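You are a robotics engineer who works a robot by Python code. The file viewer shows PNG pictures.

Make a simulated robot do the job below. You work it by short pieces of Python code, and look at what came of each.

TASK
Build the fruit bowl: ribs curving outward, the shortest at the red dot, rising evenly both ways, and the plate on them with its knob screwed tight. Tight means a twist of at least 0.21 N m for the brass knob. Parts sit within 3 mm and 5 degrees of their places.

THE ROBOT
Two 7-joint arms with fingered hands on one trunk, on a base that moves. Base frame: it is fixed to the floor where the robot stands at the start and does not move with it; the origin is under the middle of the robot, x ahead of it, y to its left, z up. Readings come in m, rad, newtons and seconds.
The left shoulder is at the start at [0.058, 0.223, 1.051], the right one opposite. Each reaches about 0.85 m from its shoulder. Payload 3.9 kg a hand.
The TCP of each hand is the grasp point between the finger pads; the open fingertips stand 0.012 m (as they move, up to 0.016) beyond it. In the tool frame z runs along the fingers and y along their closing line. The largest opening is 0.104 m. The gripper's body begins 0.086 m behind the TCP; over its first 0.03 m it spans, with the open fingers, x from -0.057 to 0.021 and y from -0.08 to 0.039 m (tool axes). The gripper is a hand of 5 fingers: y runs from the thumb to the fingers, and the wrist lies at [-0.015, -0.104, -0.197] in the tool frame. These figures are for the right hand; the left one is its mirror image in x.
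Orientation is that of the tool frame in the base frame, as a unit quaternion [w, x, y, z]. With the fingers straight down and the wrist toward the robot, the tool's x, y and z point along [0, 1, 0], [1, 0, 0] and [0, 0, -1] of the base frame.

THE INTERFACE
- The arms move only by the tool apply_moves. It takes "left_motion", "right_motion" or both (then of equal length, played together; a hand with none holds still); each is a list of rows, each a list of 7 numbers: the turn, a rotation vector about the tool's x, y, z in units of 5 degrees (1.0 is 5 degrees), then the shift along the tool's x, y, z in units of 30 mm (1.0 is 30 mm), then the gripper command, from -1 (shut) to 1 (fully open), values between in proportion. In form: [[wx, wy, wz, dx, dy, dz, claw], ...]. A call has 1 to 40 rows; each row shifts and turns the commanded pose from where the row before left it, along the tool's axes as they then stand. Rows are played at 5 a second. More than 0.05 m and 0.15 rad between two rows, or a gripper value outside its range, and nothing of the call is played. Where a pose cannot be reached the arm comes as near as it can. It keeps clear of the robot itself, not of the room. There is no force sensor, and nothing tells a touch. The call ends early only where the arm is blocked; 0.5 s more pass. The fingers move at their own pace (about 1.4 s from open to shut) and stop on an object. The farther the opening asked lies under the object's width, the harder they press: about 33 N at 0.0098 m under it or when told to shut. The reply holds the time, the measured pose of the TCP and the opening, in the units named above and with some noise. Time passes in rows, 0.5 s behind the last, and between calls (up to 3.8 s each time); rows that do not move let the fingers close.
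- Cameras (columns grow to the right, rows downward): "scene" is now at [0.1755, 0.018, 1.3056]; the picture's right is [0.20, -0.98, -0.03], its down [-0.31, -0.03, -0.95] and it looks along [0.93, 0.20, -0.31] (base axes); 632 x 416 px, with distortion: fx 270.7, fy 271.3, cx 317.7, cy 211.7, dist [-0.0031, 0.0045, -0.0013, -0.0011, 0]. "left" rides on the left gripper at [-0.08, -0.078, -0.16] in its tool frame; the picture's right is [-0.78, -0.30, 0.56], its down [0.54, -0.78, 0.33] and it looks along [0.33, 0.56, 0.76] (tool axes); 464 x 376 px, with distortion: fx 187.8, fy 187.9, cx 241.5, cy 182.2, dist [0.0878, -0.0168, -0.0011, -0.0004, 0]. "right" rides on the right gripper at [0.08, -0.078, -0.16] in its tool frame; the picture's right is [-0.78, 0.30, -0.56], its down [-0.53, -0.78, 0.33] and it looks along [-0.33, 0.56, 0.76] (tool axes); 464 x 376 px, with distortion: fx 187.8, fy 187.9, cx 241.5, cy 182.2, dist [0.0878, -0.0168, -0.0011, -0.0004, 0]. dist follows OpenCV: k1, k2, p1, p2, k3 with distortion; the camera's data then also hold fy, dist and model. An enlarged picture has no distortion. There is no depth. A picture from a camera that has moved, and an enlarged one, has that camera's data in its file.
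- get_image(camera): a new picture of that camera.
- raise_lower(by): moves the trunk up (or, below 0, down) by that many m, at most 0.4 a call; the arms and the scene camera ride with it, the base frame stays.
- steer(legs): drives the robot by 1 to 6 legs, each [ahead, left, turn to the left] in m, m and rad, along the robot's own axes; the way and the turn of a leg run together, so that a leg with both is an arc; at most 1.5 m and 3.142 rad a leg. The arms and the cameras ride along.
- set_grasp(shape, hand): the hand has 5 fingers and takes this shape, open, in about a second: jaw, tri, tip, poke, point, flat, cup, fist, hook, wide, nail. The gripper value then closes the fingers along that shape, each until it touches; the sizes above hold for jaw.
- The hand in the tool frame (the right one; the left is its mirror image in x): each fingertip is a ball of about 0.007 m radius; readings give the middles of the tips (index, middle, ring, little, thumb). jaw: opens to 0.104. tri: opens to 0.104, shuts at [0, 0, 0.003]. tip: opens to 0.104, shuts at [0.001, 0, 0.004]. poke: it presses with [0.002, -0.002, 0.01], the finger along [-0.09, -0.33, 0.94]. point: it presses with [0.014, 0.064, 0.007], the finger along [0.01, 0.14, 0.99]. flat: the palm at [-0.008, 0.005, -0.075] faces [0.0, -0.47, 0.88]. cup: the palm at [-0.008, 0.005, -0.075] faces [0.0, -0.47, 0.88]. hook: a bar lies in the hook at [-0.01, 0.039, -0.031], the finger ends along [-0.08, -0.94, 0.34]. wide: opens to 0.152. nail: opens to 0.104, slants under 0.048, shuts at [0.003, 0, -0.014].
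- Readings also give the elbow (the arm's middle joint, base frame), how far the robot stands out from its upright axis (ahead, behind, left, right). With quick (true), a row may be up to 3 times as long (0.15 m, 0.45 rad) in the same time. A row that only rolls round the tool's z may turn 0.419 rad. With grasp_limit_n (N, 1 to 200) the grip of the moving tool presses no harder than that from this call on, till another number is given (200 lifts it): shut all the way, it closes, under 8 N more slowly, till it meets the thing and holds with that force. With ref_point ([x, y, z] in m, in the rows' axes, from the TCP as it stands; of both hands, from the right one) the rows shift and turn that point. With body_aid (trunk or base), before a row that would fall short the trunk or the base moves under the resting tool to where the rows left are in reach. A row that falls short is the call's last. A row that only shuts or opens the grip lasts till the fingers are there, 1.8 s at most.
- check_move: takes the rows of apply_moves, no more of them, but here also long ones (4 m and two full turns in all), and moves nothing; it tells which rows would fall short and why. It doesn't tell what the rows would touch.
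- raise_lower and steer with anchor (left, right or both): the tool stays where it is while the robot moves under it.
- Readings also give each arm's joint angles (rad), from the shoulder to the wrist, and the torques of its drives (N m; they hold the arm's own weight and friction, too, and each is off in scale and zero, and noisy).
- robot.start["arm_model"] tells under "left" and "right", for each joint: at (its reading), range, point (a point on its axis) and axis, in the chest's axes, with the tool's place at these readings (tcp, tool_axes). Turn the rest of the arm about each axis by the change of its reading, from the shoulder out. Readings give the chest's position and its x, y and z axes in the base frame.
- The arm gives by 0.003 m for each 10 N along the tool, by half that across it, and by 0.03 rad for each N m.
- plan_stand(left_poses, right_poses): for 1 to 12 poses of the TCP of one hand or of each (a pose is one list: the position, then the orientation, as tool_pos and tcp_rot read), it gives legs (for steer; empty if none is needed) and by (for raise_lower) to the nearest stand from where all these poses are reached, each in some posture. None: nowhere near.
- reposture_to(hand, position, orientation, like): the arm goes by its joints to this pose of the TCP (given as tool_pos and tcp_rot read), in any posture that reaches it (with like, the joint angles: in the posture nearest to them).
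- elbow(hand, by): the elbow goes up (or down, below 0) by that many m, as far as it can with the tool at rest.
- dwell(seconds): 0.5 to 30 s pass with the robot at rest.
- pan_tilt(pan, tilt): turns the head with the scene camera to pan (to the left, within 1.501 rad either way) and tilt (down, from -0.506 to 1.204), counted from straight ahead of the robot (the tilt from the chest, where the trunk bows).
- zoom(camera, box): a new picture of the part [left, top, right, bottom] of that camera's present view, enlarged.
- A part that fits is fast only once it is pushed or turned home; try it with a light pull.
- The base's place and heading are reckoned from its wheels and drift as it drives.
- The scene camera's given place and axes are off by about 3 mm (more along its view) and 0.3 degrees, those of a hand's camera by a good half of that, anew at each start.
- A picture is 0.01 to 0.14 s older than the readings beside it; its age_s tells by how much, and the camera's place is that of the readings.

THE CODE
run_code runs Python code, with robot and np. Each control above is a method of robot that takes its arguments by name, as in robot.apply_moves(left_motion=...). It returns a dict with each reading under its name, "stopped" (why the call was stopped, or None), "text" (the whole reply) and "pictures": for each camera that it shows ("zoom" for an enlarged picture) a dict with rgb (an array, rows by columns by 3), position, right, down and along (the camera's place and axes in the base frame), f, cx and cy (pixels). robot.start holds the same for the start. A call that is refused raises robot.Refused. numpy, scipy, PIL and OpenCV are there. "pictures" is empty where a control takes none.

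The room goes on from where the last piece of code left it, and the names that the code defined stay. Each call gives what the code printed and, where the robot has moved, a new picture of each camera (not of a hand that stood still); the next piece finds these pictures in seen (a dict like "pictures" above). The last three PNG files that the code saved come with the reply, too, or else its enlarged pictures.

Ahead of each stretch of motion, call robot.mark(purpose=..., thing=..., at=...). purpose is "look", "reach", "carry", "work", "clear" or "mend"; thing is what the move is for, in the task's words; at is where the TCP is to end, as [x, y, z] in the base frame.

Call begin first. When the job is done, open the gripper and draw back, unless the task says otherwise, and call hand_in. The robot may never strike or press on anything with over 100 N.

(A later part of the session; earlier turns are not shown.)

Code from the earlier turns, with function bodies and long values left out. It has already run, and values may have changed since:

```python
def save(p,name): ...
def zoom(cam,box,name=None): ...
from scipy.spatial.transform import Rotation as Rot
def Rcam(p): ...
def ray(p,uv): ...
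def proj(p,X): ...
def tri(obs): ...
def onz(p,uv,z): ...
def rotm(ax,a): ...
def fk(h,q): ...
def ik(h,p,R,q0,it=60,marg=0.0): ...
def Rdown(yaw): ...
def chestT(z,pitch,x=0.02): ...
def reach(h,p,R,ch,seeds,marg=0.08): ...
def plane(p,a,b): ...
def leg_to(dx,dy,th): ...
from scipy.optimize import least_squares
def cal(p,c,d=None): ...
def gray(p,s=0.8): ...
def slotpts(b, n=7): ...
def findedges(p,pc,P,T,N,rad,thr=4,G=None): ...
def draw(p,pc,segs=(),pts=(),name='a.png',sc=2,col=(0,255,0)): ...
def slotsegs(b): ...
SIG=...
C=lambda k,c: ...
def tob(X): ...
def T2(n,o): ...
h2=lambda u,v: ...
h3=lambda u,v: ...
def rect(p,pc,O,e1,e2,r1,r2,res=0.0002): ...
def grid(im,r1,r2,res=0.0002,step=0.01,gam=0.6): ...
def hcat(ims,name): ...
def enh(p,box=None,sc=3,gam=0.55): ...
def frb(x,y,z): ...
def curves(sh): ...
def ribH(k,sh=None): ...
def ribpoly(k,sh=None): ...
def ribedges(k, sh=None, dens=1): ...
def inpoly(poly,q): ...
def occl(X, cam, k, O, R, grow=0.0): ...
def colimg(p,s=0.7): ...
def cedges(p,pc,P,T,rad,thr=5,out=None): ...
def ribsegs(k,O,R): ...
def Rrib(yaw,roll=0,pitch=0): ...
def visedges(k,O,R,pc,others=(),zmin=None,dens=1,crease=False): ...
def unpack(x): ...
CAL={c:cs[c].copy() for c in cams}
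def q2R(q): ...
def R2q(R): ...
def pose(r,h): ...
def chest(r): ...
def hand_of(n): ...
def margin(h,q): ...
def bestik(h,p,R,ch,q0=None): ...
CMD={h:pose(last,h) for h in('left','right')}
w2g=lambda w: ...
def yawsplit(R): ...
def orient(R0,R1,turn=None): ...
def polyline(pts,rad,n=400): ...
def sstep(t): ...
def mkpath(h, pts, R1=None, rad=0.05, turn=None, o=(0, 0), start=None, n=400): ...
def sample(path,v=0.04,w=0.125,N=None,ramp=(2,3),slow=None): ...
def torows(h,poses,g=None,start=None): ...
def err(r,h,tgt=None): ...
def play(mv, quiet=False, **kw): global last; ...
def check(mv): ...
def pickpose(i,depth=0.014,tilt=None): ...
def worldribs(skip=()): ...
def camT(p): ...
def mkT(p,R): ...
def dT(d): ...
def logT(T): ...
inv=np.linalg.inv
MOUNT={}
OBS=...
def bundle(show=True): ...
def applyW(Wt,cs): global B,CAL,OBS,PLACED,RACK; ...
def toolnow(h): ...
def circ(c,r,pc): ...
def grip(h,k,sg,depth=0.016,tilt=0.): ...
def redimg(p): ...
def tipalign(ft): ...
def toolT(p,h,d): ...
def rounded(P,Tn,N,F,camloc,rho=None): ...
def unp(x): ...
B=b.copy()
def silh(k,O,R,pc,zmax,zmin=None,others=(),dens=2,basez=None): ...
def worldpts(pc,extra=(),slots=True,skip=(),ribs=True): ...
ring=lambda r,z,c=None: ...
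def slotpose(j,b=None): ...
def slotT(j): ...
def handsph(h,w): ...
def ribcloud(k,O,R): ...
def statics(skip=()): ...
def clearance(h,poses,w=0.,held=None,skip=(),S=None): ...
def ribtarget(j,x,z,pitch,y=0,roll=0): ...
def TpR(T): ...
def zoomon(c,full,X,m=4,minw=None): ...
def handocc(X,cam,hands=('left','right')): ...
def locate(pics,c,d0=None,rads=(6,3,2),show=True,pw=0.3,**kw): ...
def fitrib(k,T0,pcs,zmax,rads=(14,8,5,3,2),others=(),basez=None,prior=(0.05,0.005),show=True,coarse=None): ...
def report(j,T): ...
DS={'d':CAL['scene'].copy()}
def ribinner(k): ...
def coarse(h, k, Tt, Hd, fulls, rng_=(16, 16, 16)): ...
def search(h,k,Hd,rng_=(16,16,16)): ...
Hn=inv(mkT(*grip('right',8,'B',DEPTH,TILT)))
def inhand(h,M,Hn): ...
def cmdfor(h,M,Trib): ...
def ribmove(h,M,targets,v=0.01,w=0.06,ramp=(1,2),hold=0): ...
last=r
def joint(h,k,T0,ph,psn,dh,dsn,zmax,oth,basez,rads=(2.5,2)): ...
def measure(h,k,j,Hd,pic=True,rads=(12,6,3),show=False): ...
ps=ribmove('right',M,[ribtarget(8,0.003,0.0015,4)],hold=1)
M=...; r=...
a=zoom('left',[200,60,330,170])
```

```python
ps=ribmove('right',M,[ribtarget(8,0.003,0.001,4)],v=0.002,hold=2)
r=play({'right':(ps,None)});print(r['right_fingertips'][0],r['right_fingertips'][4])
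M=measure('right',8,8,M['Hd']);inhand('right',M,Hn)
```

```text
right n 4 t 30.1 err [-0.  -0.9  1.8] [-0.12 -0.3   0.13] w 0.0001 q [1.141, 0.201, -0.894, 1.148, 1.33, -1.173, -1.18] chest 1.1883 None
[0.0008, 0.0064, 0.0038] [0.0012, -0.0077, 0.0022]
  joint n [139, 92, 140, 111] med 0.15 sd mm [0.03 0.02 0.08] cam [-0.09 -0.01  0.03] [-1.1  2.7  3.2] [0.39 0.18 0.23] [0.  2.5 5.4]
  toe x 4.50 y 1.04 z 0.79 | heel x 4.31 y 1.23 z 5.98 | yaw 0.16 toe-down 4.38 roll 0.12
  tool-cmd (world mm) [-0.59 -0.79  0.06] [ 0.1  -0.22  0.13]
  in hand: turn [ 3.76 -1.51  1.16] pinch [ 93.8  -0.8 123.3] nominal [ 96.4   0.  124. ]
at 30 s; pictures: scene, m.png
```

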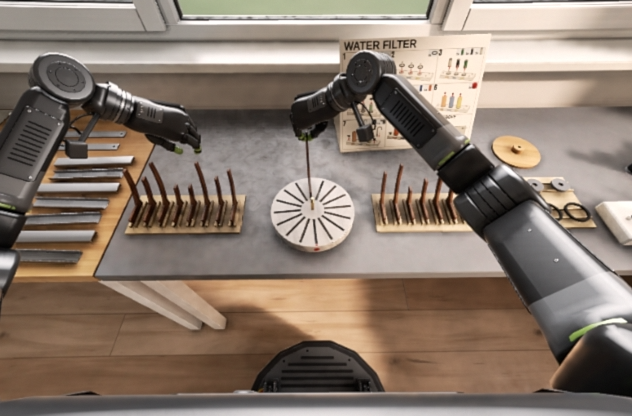

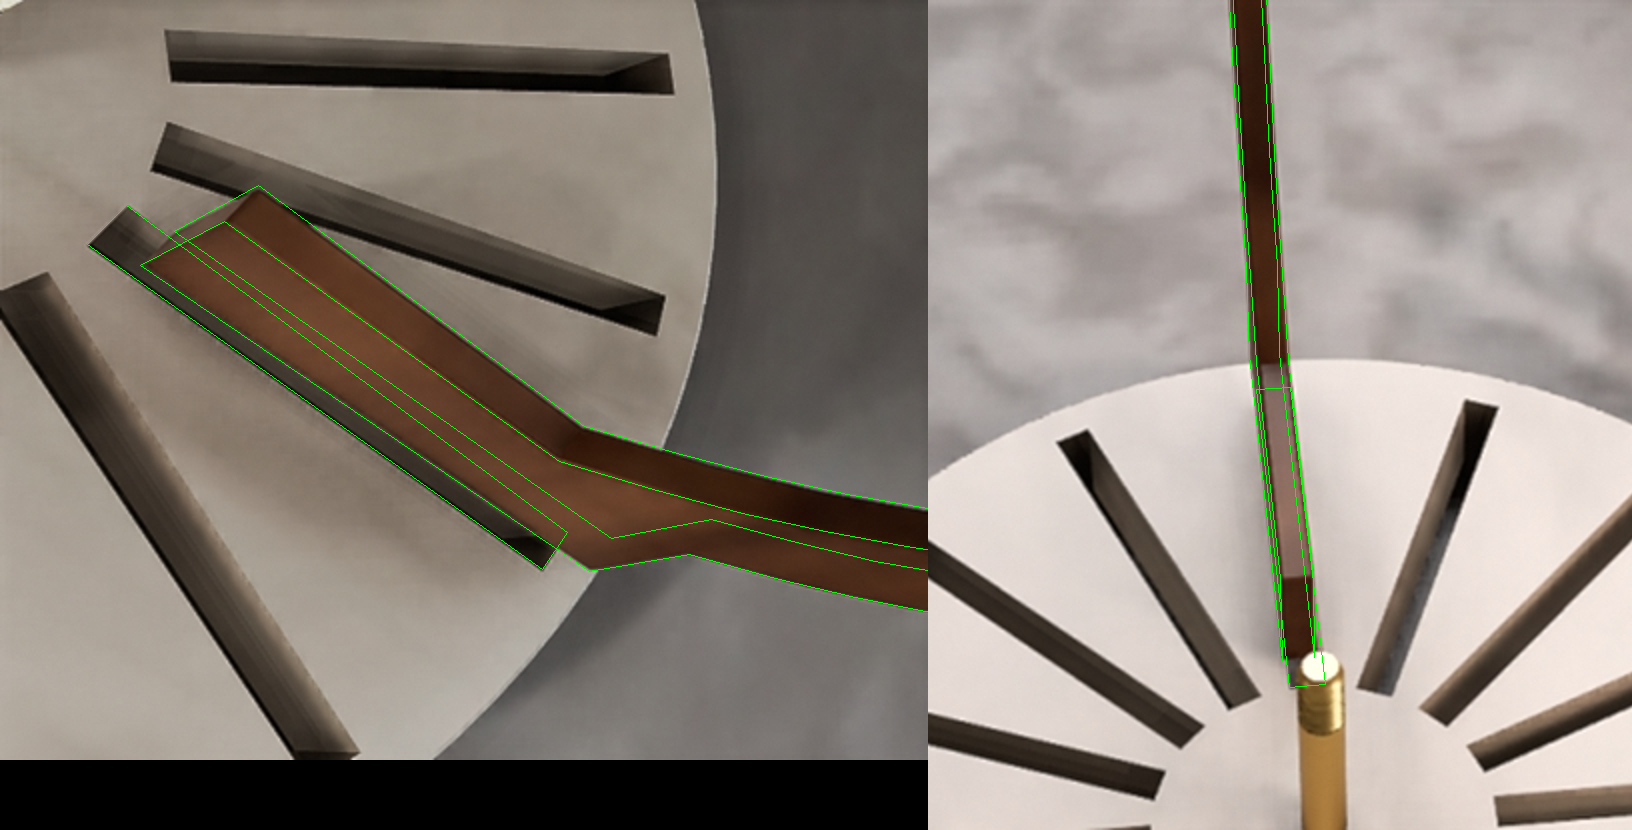

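```python
for s_ in (0.5,1.5):
    r=robot.dwell(seconds=s_);last=r;print(r['clock'],r['right_joint angles'],r['chest position'])
    M=measure('right',8,8,M['Hd'],pic=False);inhand('right',M,Hn)
```

```text
30.6 [1.141, 0.201, -0.894, 1.148, 1.33, -1.173, -1.18] [0.7195, 0.084, 1.1883]
  joint n [137, 95, 139, 108] med 0.13 sd mm [0.03 0.02 0.08] cam [-0.1  -0.02  0.04] [-1.   2.7  3.2] [0.24 0.2  0.24] [-0.3  0.8  4.9]
  toe x 4.44 y 0.97 z 0.56 | heel x 4.24 y 1.13 z 5.74 | yaw 0.13 toe-down 4.37 roll 0.13
  tool-cmd (world mm) [-0.6  -0.85 -0.2 ] [ 0.09 -0.18  0.11]
  in hand: turn [ 3.74 -1.54  1.17] pinch [ 93.9  -0.7 123.3] nominal [ 96.4   0.  124. ]
32.1 [1.141, 0.201, -0.894, 1.148, 1.33, -1.173, -1.18] [0.7195, 0.084, 1.1883]
  joint n [136, 98, 140, 109] med 0.14 sd mm [0.03 0.02 0.09] cam [-0.07 -0.02  0.06] [-1.   2.8  3.2] [0.24 0.21 0.24] [-0.5  0.8  4.9]
  toe x 4.55 y 1.57 z 0.96 | heel x 4.36 y 1.35 z 6.03 | yaw -0.19 toe-down 4.27 roll 0.19
  tool-cmd (world mm) [-0.54 -0.89 -0.17] [ 0.12 -0.17  0.13]
  in hand: turn [ 3.84 -1.47  1.5 ] pinch [ 93.6  -0.7 123.1] nominal [ 96.4   0.  124. ]
at 32 s; pictures: scene, 175_zoom.png, 176_zoom.png, 177_zoom.png
```

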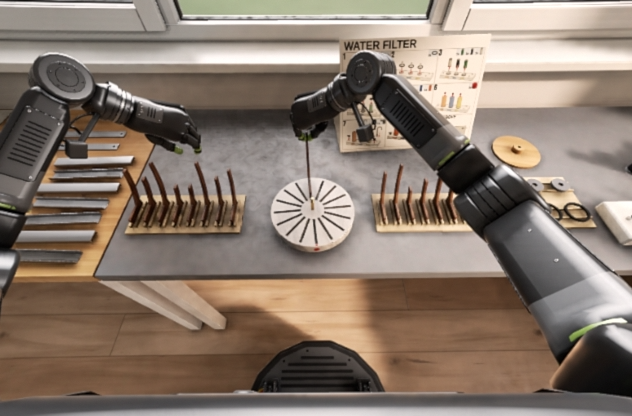

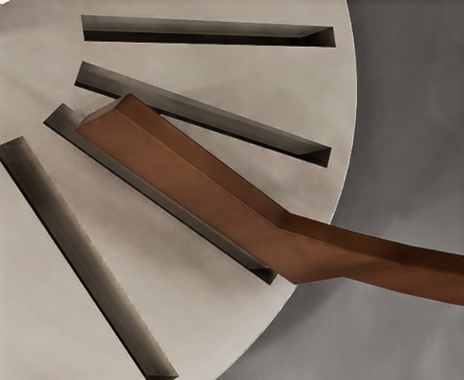

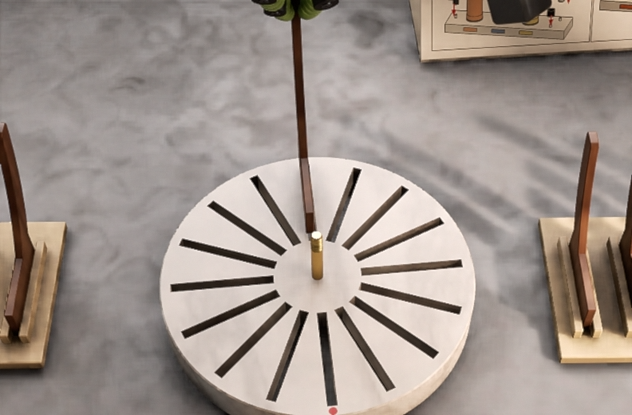

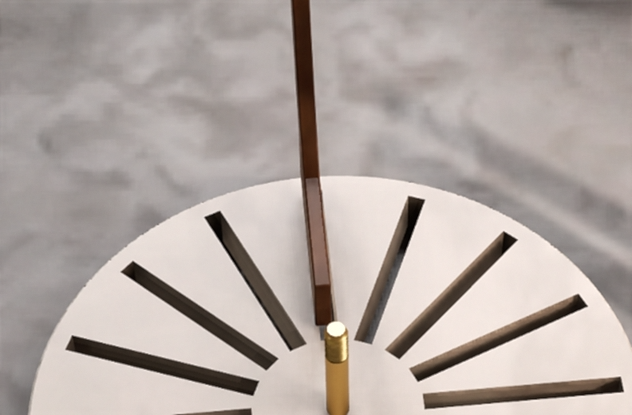

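```python
sA=-1
ps=ribmove('right',M,[ribtarget(8,0.003,0.003,4,y=-sA*0.0016,roll=-sA*15)],v=0.012,w=0.07,hold=1)
print(len(ps),clearance('right',ps,0),robot.check_move(right_motion=torows('right',ps))['text'].split('\n')[0])
r=play({'right':(ps,None)});print(r['right_fingertips'][0],r['right_fingertips'][4])
M=measure('right',8,8,search('right',8,M['Hd'],(6,4,6)));inhand('right',M,Hn)
```

```text
7 (array([136, 135, 136, 129, 121, 116, 116]), array([], dtype=int64), 118) every row is in reach
right n 7 t 33.7 err [-0.7 -1.4  0.1] [ 0.15  0.05 -0.21] w 0.0001 q [1.028, 0.283, -0.74, 1.117, 1.576, -1.138, -1.407] chest 1.188 None
[0.0008, 0.0064, 0.0038] [-0.0003, -0.0076, 0.0032]
  coarse [ 1.  0. -2.] 1.94
  joint n [132, 92, 138, 111] med 0.13 sd mm [0.03 0.02 0.05] cam [-0.04  0.1   0.08] [-1.3  2.1  1.9] [0.22 0.18 0.24] [-0.1  0.5  5. ]
  toe x 3.76 y -6.74 z 0.26 | heel x 3.45 y -3.60 z 5.89 | yaw 2.66 toe-down 4.75 roll 13.69
  tool-cmd (world mm) [-0.61 -2.43 -1.29] [ 0.11 -0.12 -0.19]
  in hand: turn [ 3.85 -1.43 -1.72] pinch [ 94.3  -0.5 122.9] nominal [ 96.4   0.  124. ]
at 34 s; pictures: scene, right, m.png
```

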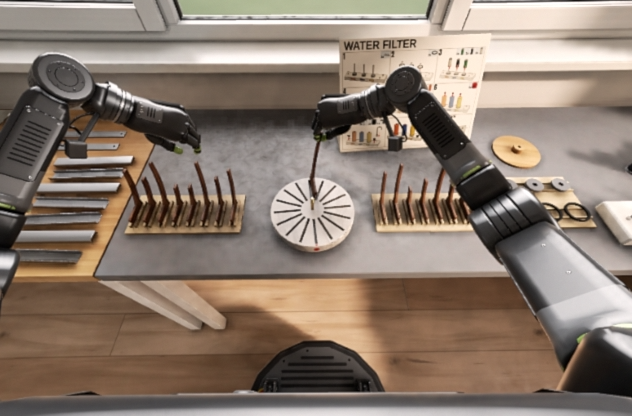

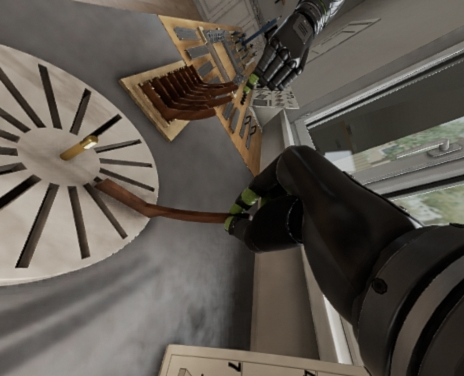

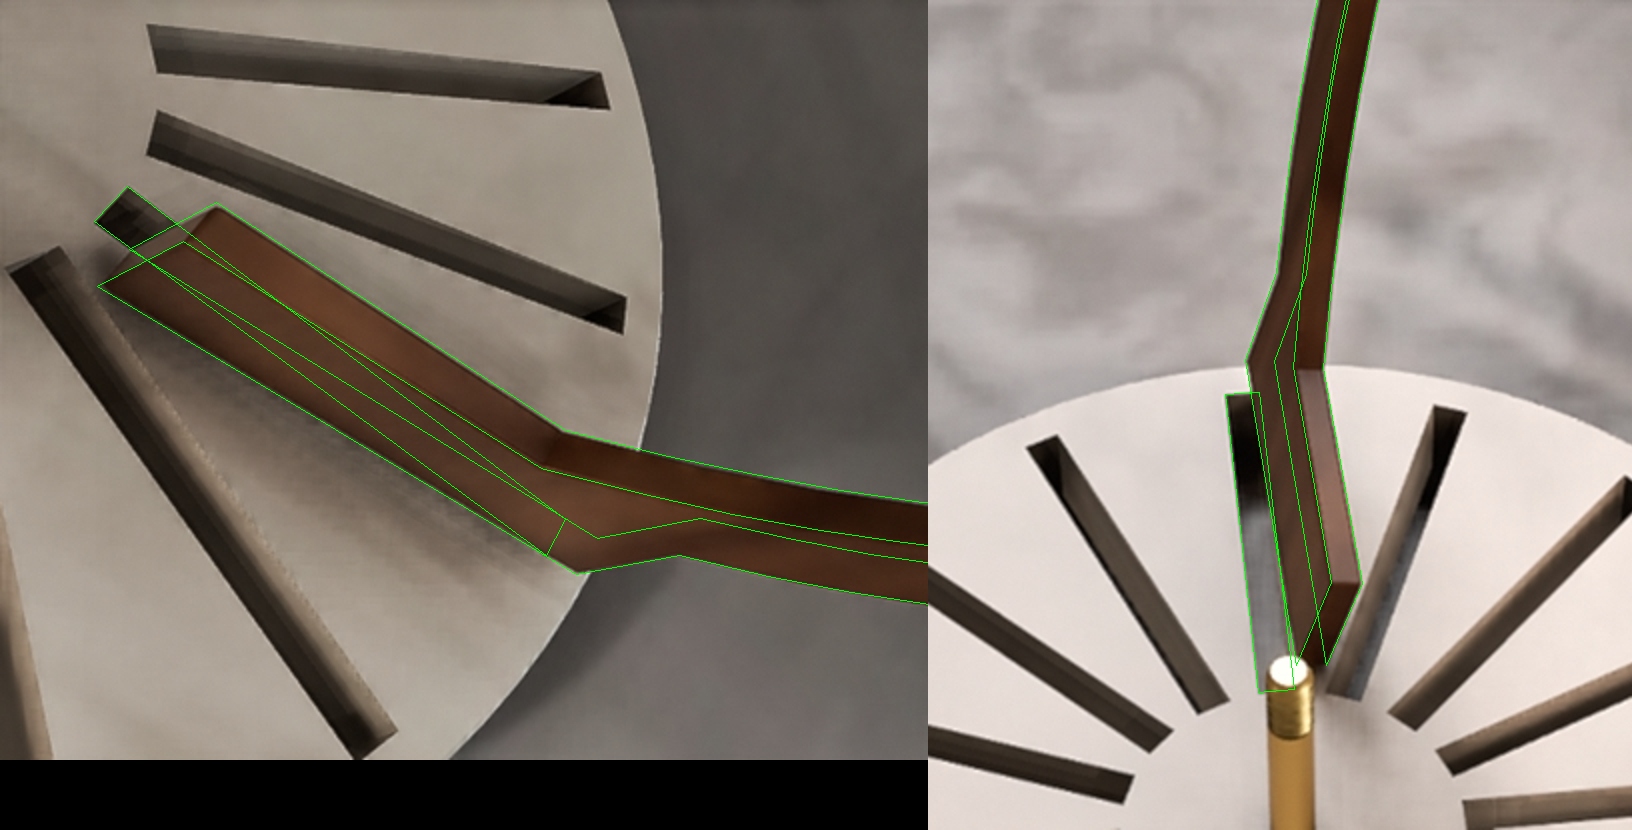

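```python
def online(j,sA,u,gap,phi,x=0.003,pitch=4):
    # u: toe centre measured toward the far rim B (m); the sole's plane passes gap above rim B
    f=np.radians(phi);return ribtarget(j,x,(u-0.0033)*np.tan(f)+gap/np.cos(f),pitch,y=-sA*u,roll=-sA*phi)
def gapof(M,sA):
    L=M['L'];n=L[:3,2];rim=np.array([L[0,3],-sA*0.0033,0.026]);print('  gap to rim B %.2f'%(1000*(L[:3,3]-rim)@n))
up=M['T'].copy();up[2,3]+=0.003
ps=ribmove('right',M,[up,online(8,sA,0.006,0.001,17)],v=0.005,w=0.03,ramp=(0,1),hold=1)
r=play({'right':(ps,None)});print(r['right_fingertips'][0],r['right_fingertips'][4])
M=measure('right',8,8,search('right',8,M['Hd'],(6,4,6)));inhand('right',M,Hn);gapof(M,sA)
```

```text
right n 6 t 35.3 err [-1.4 -1.5  1. ] [-0.01 -0.04  0.04] w 0.0001 q [0.997, 0.284, -0.714, 1.133, 1.59, -1.105, -1.386] chest 1.188 None
[0.0008, 0.0064, 0.0038] [-0.0003, -0.0076, 0.0032]
  coarse [ 0. -1. -1.] 1.95
  joint n [134, 91, 141, 112] med 0.12 sd mm [0.03 0.02 0.05] cam [-0.12  0.04 -0.02] [-0.4  2.5  2. ] [0.16 0.2  0.24] [-0.4 -0.3  4.8]
  toe x 3.71 y 4.05 z 1.03 | heel x 3.47 y 5.38 z 6.62 | yaw 1.13 toe-down 4.72 roll 16.45
  tool-cmd (world mm) [-0.69 -1.5  -0.89] [ 0.06 -0.01  0.07]
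  in hand: turn [ 3.9  -1.92 -2.88] pinch [ 94.3  -0.6 122.9] nominal [ 96.4   0.  124. ]
  gap to rim B 0.77
at 35 s; pictures: scene, right, m.png
```

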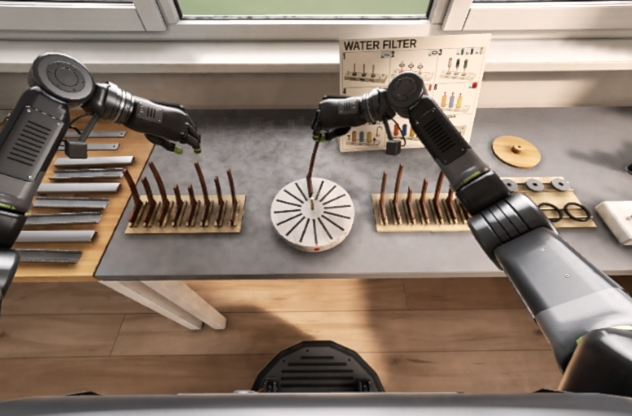

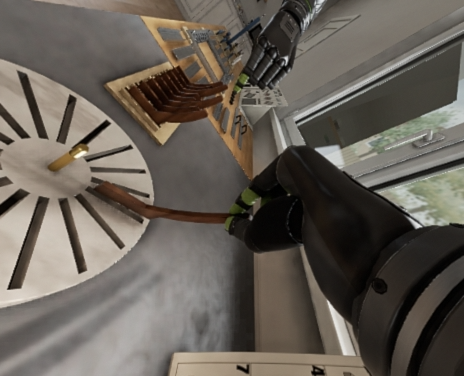

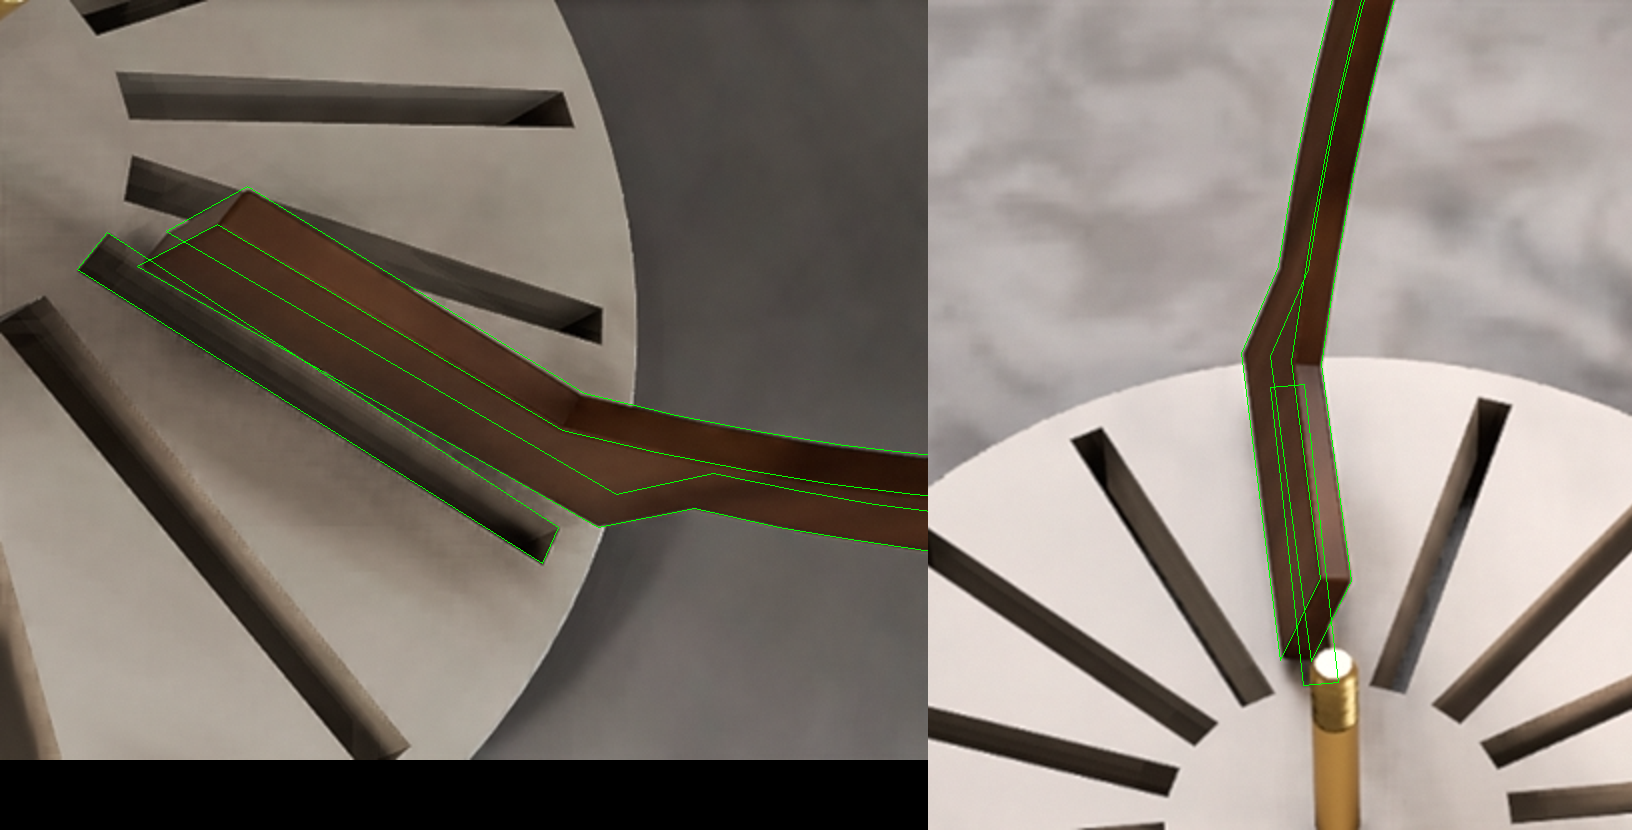

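```python
def keepR(M,Tr): T=M['T'].copy();T[:3,3]=Tr[:3,3];return T
ps=ribmove('right',M,[keepR(M,online(8,sA,-0.005,0.0003,16.5,x=0.0035))],v=0.004,ramp=(0,1),hold=1)
r=play({'right':(ps,None)});print(r['right_fingertips'][0],r['right_fingertips'][4])
M=measure('right',8,8,search('right',8,M['Hd'],(6,4,6)));inhand('right',M,Hn);gapof(M,sA)
```

```text
right n 4 t 36.5 err [ 0.8 -0.7  0.1] [-0.01 -0.04  0.04] w 0.0001 q [0.99, 0.297, -0.703, 1.129, 1.599, -1.114, -1.403] chest 1.188 None
[0.0008, 0.0064, 0.0038] [-0.0003, -0.0076, 0.0032]
  coarse [-1.  1.  0.] 1.93
  joint n [126, 85, 138, 109] med 0.14 sd mm [0.03 0.02 0.05] cam [-0.08  0.26  0.05] [-2.1  4.   1.8] [0.23 0.21 0.24] [-0.4  0.6  4.9]
  toe x 1.64 y -2.14 z -0.01 | heel x 1.49 y -1.21 z 4.45 | yaw 0.79 toe-down 3.76 roll 17.32
  tool-cmd (world mm) [-0.75 -1.04 -0.66] [ 0.18 -0.11  0.06]
  in hand: turn [ 3.45 -1.04 -2.03] pinch [ 94.1  -0.7 123. ] nominal [ 96.4   0.  124. ]
  gap to rim B 1.62
at 36 s; pictures: scene, right, m.png
```

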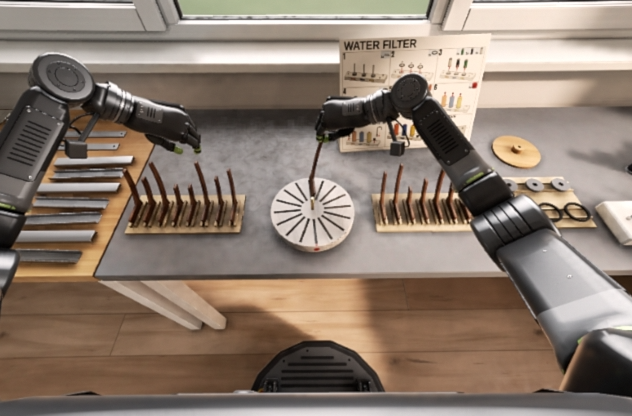

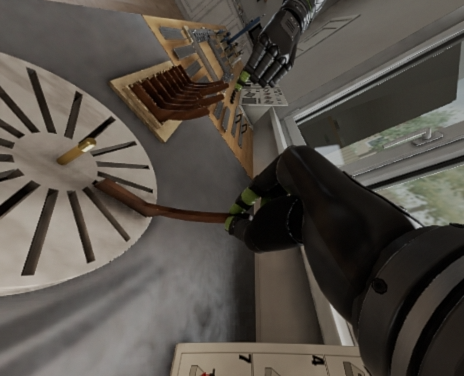

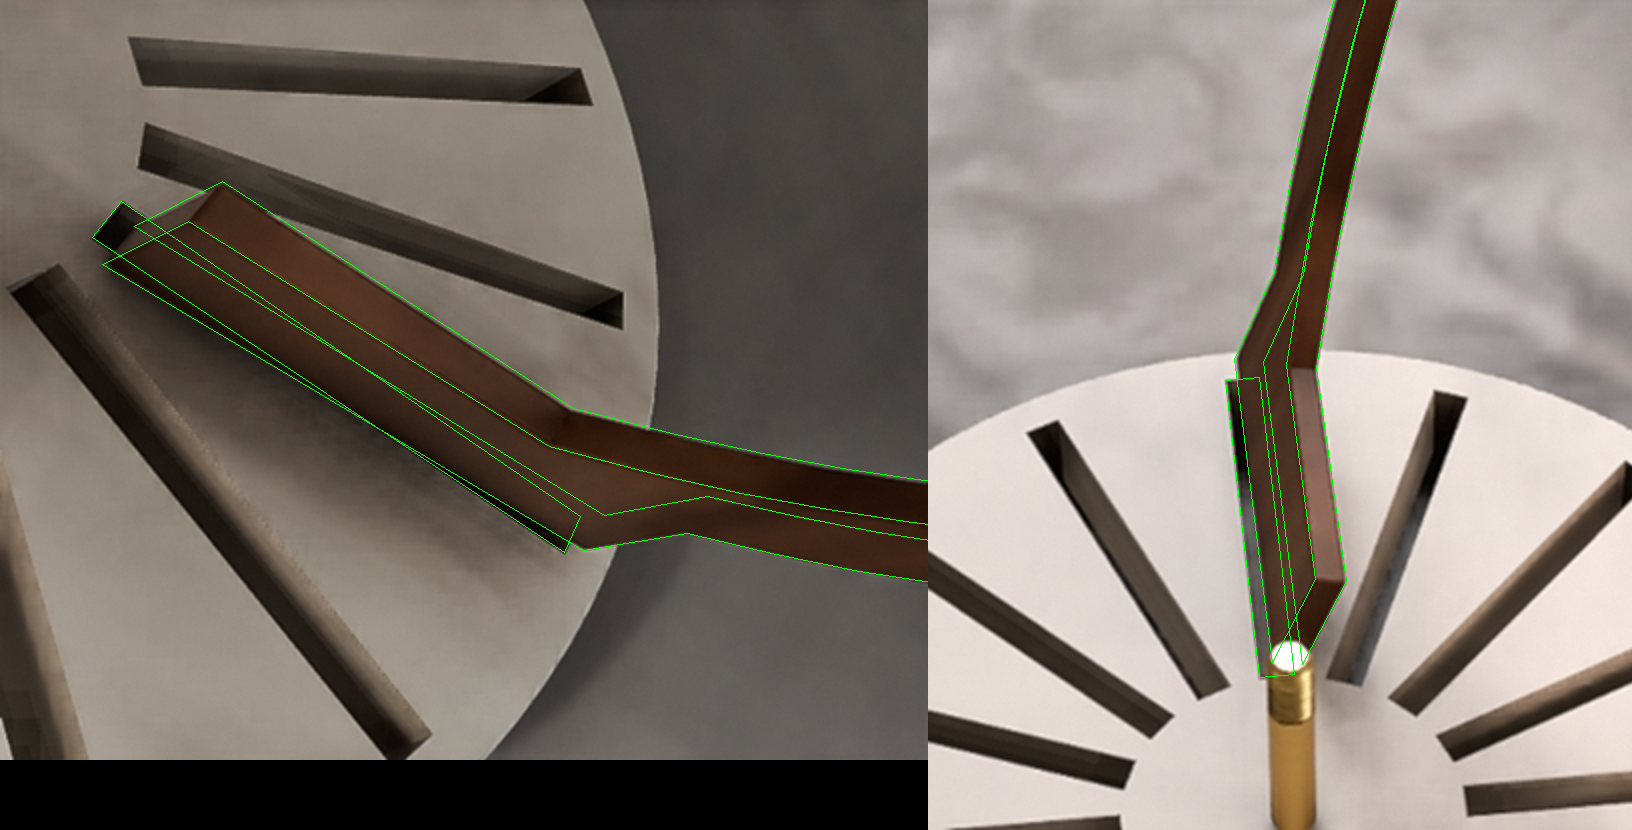

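```python
def joint(k,T0,groups,zmax,oth,basez,rads=(2.5,2)):
    # groups: list of (camera name, pictures, d)
    c=mkT([0.035,0,0.01],np.eye(3));ci=inv(c);x=np.r_[np.zeros(6),np.concatenate([g_[2] for g_ in groups])];ex=[(k,T0[:3,3],T0[:3,:3])]
    allp=[(p,g_[0],i) for i,g_ in enumerate(groups) for p in g_[1]];W=[];Sx=[]
    for p,cn,i in allp:
        pc=cal(p,cn,x[6+6*i:12+6*i]);P,T=worldpts(pc,extra=ex);uv=proj(pc,P);H_,W_=p['rgb'].shape[:2]
        ok=(uv[:,0]>0)&(uv[:,0]<W_)&(uv[:,1]>0)&(uv[:,1]<H_)&(np.linalg.norm(P[:,:2]-B[:2],axis=1)<0.16);P,T=P[ok],T[ok];ok=~handocc(P,pc['position']);W.append((P[ok],T[ok]))
        P,Tn,out=silh(k,T0[:3,3],T0[:3,:3],pc,zmax,others=oth,basez=basez);ok=~handocc(T0[:3,3]+P@T0[:3,:3].T,pc['position']);Sx.append((P[ok],Tn[ok],out[ok]))
    for rad in rads:
        T=T0@c@dT(x[:6])@ci;O,R=T[:3,3],T[:3,:3];E=[]
        for (p,cn,i),(P,Tw),(Pr,Tn,out) in zip(allp,W,Sx):
            pc=cal(p,cn,x[6+6*i:12+6*i]);a=(np.zeros((0,3)),);b_=(np.zeros((0,3)),)
            if len(P): uv,n,ok=cedges(p,pc,P,Tw,rad);a=(P[ok],uv[ok],n[ok])
            if len(Pr): uv,n,ok=cedges(p,pc,O+Pr@R.T,Tn@R.T,rad);b_=(Pr[ok],uv[ok],n[ok],np.where(Pr[ok][:,2]<0.03,1.0,0.5))
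            E.append((a,b_))
        def f(x,parts=False):
            T=T0@c@dT(x[:6])@ci;o=[];pp=[]
            for (p,cn,i),(a,b_) in zip(allp,E):
                pc=cal(p,cn,x[6+6*i:12+6*i]);u=v=np.zeros(0)
                if len(a[0]):u=((proj(pc,a[0])-a[1])*a[2]).sum(1)
                if len(b_[0]):v=b_[3]*((proj(pc,T[:3,3]+b_[0]@T[:3,:3].T)-b_[1])*b_[2]).sum(1)
                o+=[u,v];pp.append('%d/%.2f %d/%.2f'%(len(u),np.median(np.abs(u)) if len(u) else 0,len(v),np.median(np.abs(v)) if len(v) else 0))
            if parts:return pp
            return np.r_[np.concatenate(o),np.concatenate([(1.0 if g_[0]=='scene' else 0.6)*(x[6+6*i:12+6*i]-CAL[g_[0]])/SIG[g_[0]] for i,g_ in enumerate(groups)]),x[:3]/0.2,x[3:6]/0.02]
        s=least_squares(f,x,loss='cauchy',f_scale=0.35,x_scale=1e-3,max_nfev=12);x=s.x
    print('  joint',' | '.join(f(x,True)))
    return T0@c@dT(x[:6])@ci,[x[6+6*i:12+6*i] for i in range(len(groups))]
def inview(full,c,X,m=8):
    pc=cal(full,c);uv=proj(pc,X);H,W=full['rgb'].shape[:2];v=(X-pc['position']);cs_=v@pc['along']/np.linalg.norm(v,axis=1)
    return (cs_>0.5)&(uv[:,0]>m)&(uv[:,0]<W-m)&(uv[:,1]>m)&(uv[:,1]<H-m)&~handocc(X,pc['position'])
def measure(h,k,j,Hd,pic=True,rads=(12,6,3),show=False,use=None):
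    oh='left' if h=='right' else 'right';use=[h,'scene',oh] if use is None else use
    fl={c:robot.get_image(camera=c)['pictures'][c] for c in use}
    T0=camT(fl[h])@inv(MOUNT[h])@Hd;X=lambda P:T0[:3,3]+np.array(P)@T0[:3,:3].T
    O,R=slotpose(j);foot=np.vstack([X([[0,0,0],[.068,0,0],[0,0,.026],[.075,0,.045]]),O+np.array([[0,0,.026],[.07,0,.026]])@R.T]);whole=np.vstack([ring(.1,B[2])[::10],X([[.09,0,ribH(k)-.02]])])
    ex=[(k,T0[:3,3],T0[:3,:3])];oth=[w[:3] for w in worldribs()];groups=[]
    for c in use:
        if c!=h and inview(fl[c],c,foot).sum()<3: continue
        w_=whole[inview(fl[c],c,whole,-20)]
        ps_=[zoomon(c,fl[c],np.vstack([w_,foot]),2),zoomon(c,fl[c],foot,8,minw=85 if c=='scene' else None)]
        groups.append([c,ps_,locate(ps_,c,extra=ex,show=show)])
    Tt=toolT(groups[0][1][0],h,groups[0][2]);pcs=[(p,cal(p,c,d)) for c,ps_,d in groups for p in ps_];zm=max(ribH(k)-0.026,0.04)
    T=fitrib(k,Tt@Hd,pcs,zm,rads=rads,others=oth,basez=B[2]+0.001,coarse=(0,2,4),show=show)
    T,ds=joint(k,T,groups,zm,oth,B[2]+0.001)
    for g_,d in zip(groups,ds): g_[2]=d
    Tt=toolT(groups[0][1][0],h,ds[0]);pcs=[(p,cal(p,c,d)) for c,ps_,d in groups for p in ps_]
    OBS.append((h,camT(groups[0][1][0]),camT(pcs[0][1])))
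    L=report(j,T);e=logT(inv(mkT(*CMD[h]))@Tt);print('  tool-cmd (world mm)',((Tt[:3,3]-CMD[h][0])*1000).round(2),np.degrees(CMD[h][1]@e[:3]).round(2))
    if pic:
        ims=[draw(p,pc,ribsegs(k,T[:3,3],T[:3,:3])+[slotsegs(B)[j%16]],name=None,sc=2) for p,pc in pcs[1::2]]
        hcat([i.crop((280,0,984,830)).resize((528,622)) if i.width>1000 else i.resize((696,570)) for i in ims],'m.png')
    return dict(T=T,Tt=Tt,Hd=inv(Tt)@T,pcs=pcs,L=L,groups=groups)
M=measure('right',8,8,M['Hd']);inhand('right',M,Hn);gapof(M,sA)
enh(M['pcs'][5][0],None,2.5,.6).save('z1.png');enh(M['pcs'][1][0],(20,60,240,240),5,.5).save('z2.png')
```

```text
joint 236/0.18 128/0.10 | 61/0.45 86/0.14 | 340/0.10 140/0.13 | 166/0.18 113/0.12 | 318/0.11 117/0.17 | 130/0.22 117/0.16
  toe x 1.67 y -2.09 z 0.07 | heel x 1.52 y -1.31 z 4.59 | yaw 0.66 toe-down 3.81 roll 17.25
  tool-cmd (world mm) [-0.87 -1.12 -0.08] [ 0.05 -0.07  0.04]
  in hand: turn [ 3.42 -1.14 -1.94] pinch [ 94.2  -0.7 123.4] nominal [ 96.4   0.  124. ]
  gap to rim B 1.67
at 36 s; pictures: m.png, z1.png, z2.png
```

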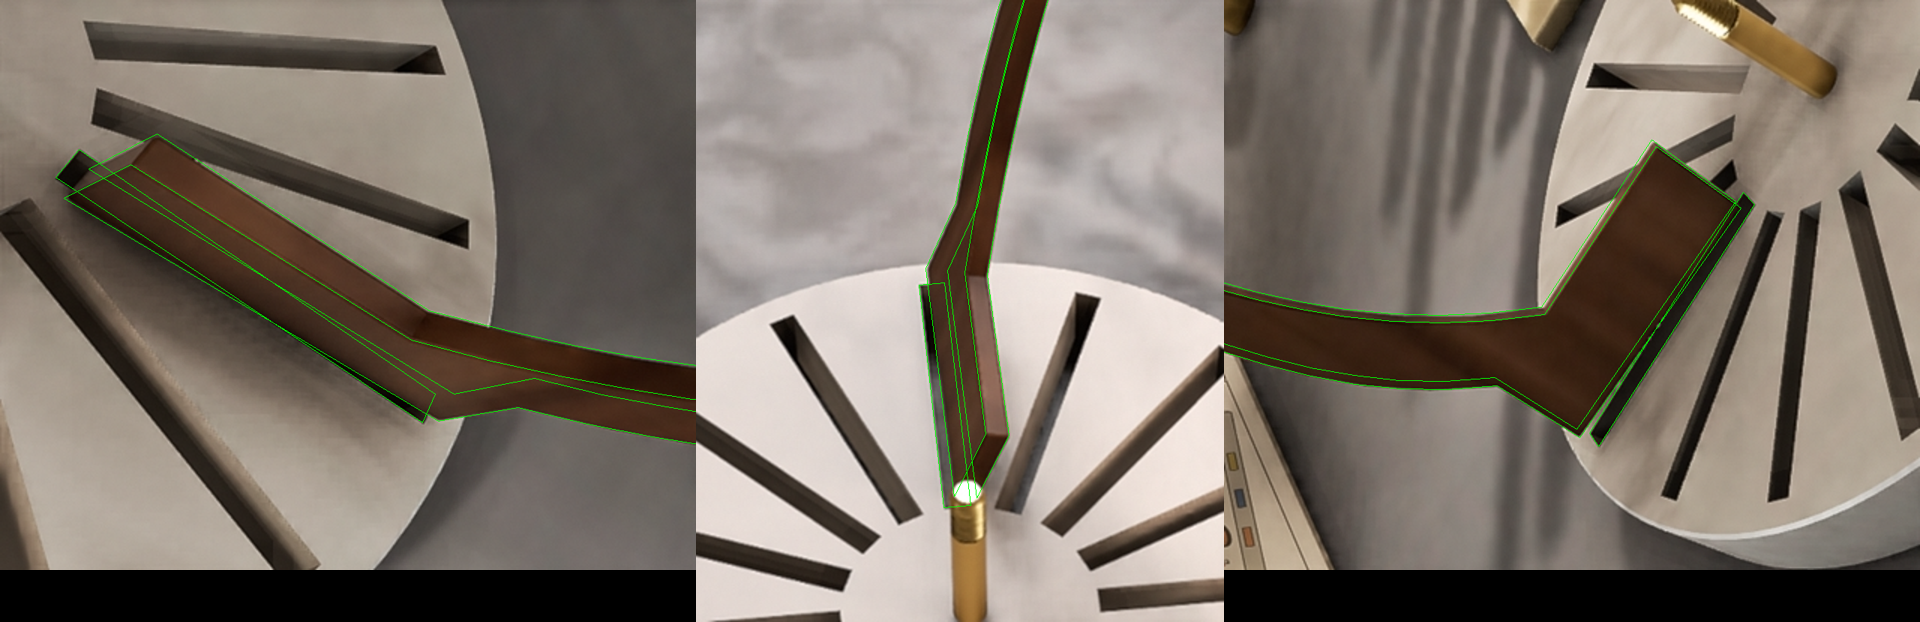

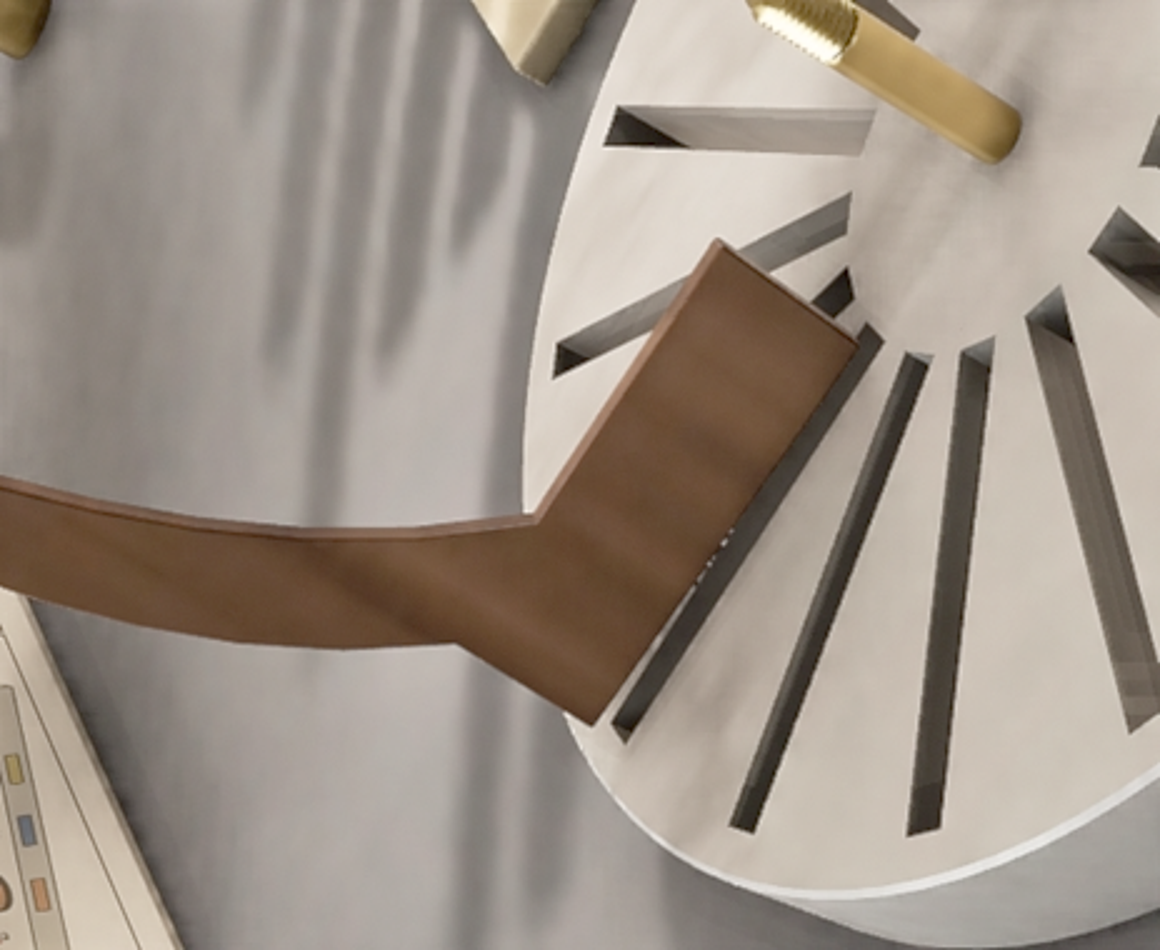

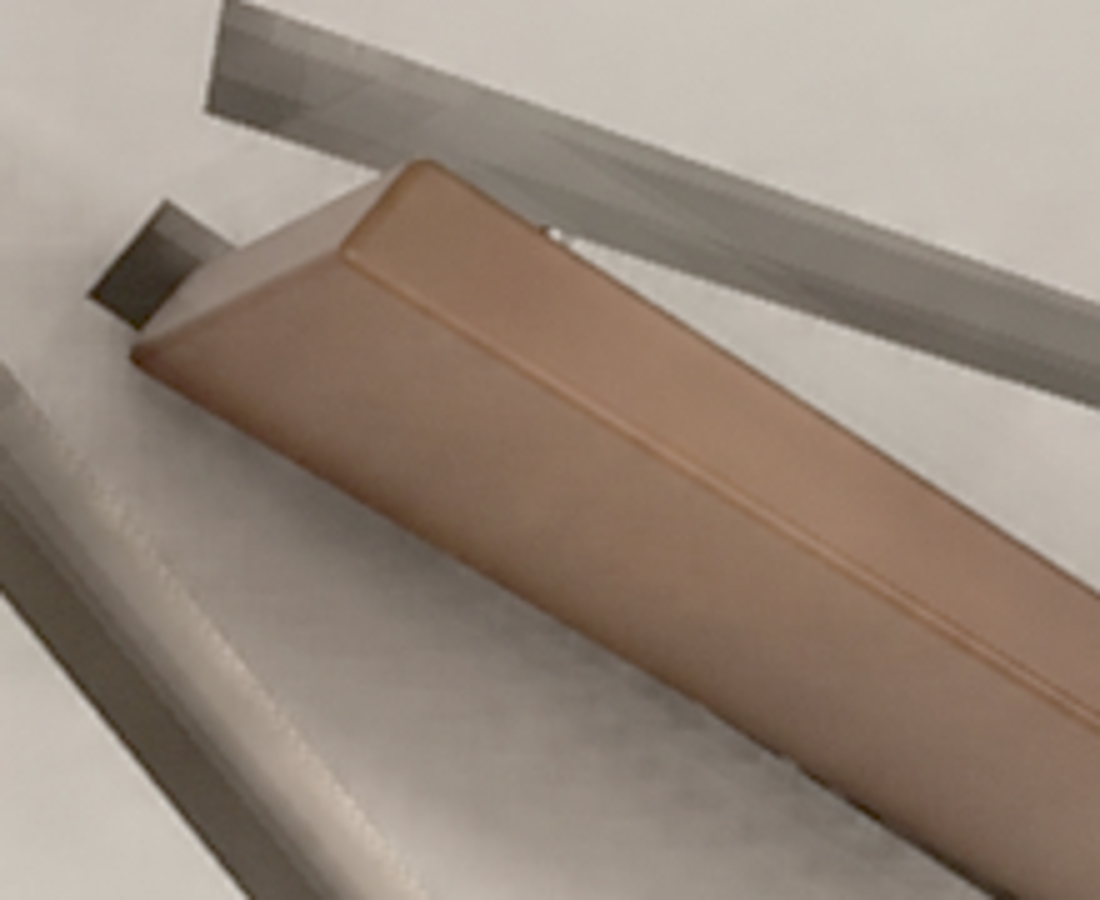

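```python
def shiftT(M,j,dx,dy,dz): T=M['T'].copy();T[:3,3]+=slotpose(j)[1]@[dx,dy,dz];return T
ps=ribmove('right',M,[shiftT(M,8,0.002,0.002,-0.0015)],v=0.0012,ramp=(0,0),hold=1)
r=play({'right':(ps,None)});print(r['right_fingertips'][0],r['right_fingertips'][4])
M=measure('right',8,8,search('right',8,M['Hd'],(6,4,6)));inhand('right',M,Hn);gapof(M,sA)
```

```text
right n 4 t 37.3 err [-1.8  0.6  1.4] [-0.01 -0.04  0.04] w 0.0001 q [0.991, 0.29, -0.705, 1.119, 1.599, -1.112, -1.408] chest 1.188 None
[0.0008, 0.0064, 0.0038] [-0.0003, -0.0076, 0.0032]
  coarse [ 0.  2. -1.] 1.93
  joint 230/0.19 124/0.15 | 63/0.55 80/0.15 | 340/0.09 140/0.16 | 166/0.17 111/0.11 | 315/0.12 121/0.14 | 134/0.22 115/0.20
  toe x 0.55 y -1.75 z -0.25 | heel x 0.45 y -0.40 z 3.15 | yaw 1.14 toe-down 2.87 roll 17.03
  tool-cmd (world mm) [-1.66 -1.35 -0.4 ] [ 0.1  -0.03  0.07]
  in hand: turn [ 3.6  -0.15 -2.15] pinch [ 94.3  -0.7 123.2] nominal [ 96.4   0.  124. ]
  gap to rim B 1.25
at 37 s; pictures: scene, m.png
```

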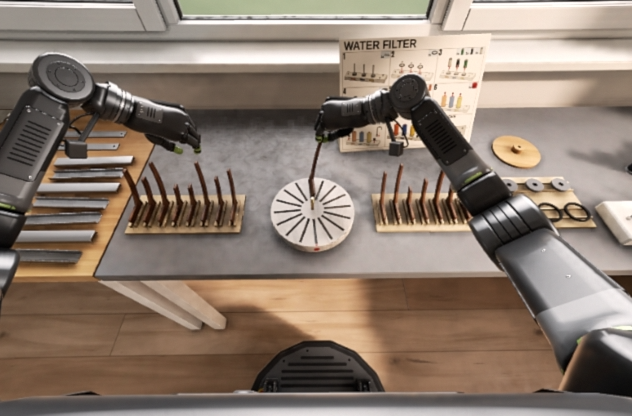

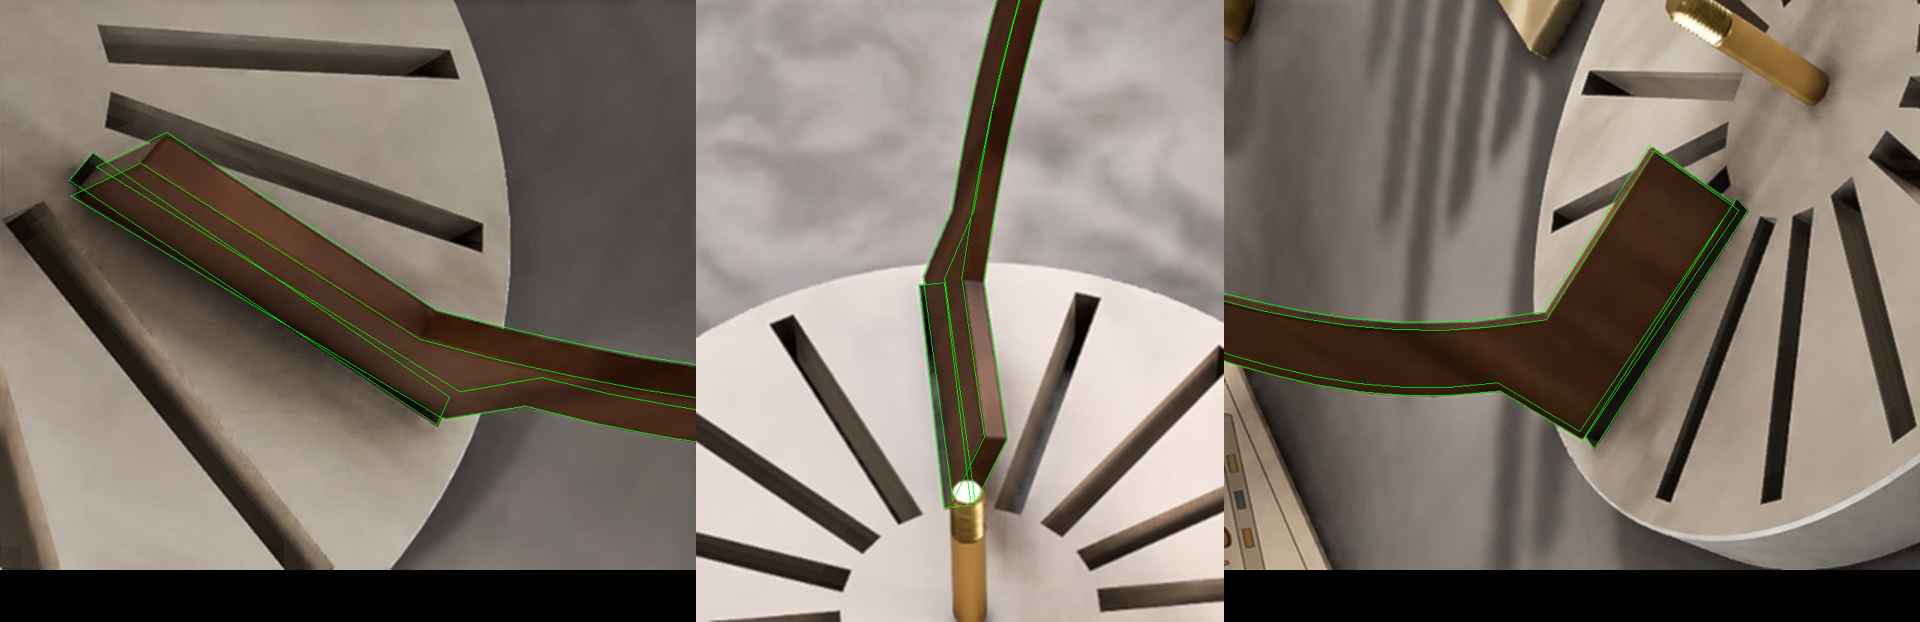

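```python
def turnHd(h,Hd,rv):
    m=np.array([0.001*(1 if h=='right' else -1),-0.0005,0.004]);Q=Rot.from_rotvec(np.radians(rv)).as_matrix();return mkT(m-Q@m,Q)@Hd
def withHd(M,Hd): N_=dict(M);N_['Hd']=Hd;N_['T']=M['Tt']@Hd;return N_
def pivotmove(h,M,Hd1,Tr1,n):
    # rib-frame interpolation about the toe, with the expected change of the rib in the hand
    T0=M['T'];v=Rot.from_matrix(T0[:3,:3].T@Tr1[:3,:3]).as_rotvec();dh=logT(inv(M['Hd'])@Hd1);off=inv(M['Tt'])@mkT(*CMD[h]);ps=[]
    for s in (np.arange(1,n+1)/n):
        s=s*s*(3-2*s)*0.5+0.5*s
        T=mkT(T0[:3,3]*(1-s)+Tr1[:3,3]*s,T0[:3,:3]@Rot.from_rotvec(s*v).as_matrix());ps.append(TpR(T@inv(M['Hd']@dT(dh*s))@off))
    return ps
ps=pivotmove('right',M,turnHd('right',M['Hd'],[0,0,2.2]),ribtarget(8,0.002,-0.002,4,y=0,roll=4),6);ps+=ps[-1:]
r=play({'right':(ps,None)});print(r['right_fingertips'][0],r['right_fingertips'][4])
M=measure('right',8,8,search('right',8,M['Hd'],(6,4,6)));inhand('right',M,Hn)
```

```text
right n 7 t 38.9 err [-0.1  0.4  1.7] [-0.09 -0.18 -0.11] w 0.0001 q [1.091, 0.246, -0.86, 1.192, 1.365, -1.121, -1.203] chest 1.188 None
[0.0008, 0.0064, 0.0038] [-0.0003, -0.0076, 0.0032]
  coarse [0. 1. 2.] 1.89
  joint 233/0.18 121/0.08 | 64/0.56 79/0.21 | 335/0.10 124/0.11 | 160/0.17 95/0.16 | 318/0.12 107/0.16 | 135/0.22 99/0.14
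  toe x 2.39 y -0.74 z -1.98 | heel x 2.23 y 0.05 z 2.64 | yaw 0.67 toe-down 3.89 roll 3.64
  tool-cmd (world mm) [-0.43 -0.6  -0.01] [-0.08 -0.18  0.01]
  in hand: turn [ 3.52  0.3  -0.64] pinch [ 94.6  -0.7 123.3] nominal [ 96.4   0.  124. ]
at 39 s; pictures: scene, right, m.png
```

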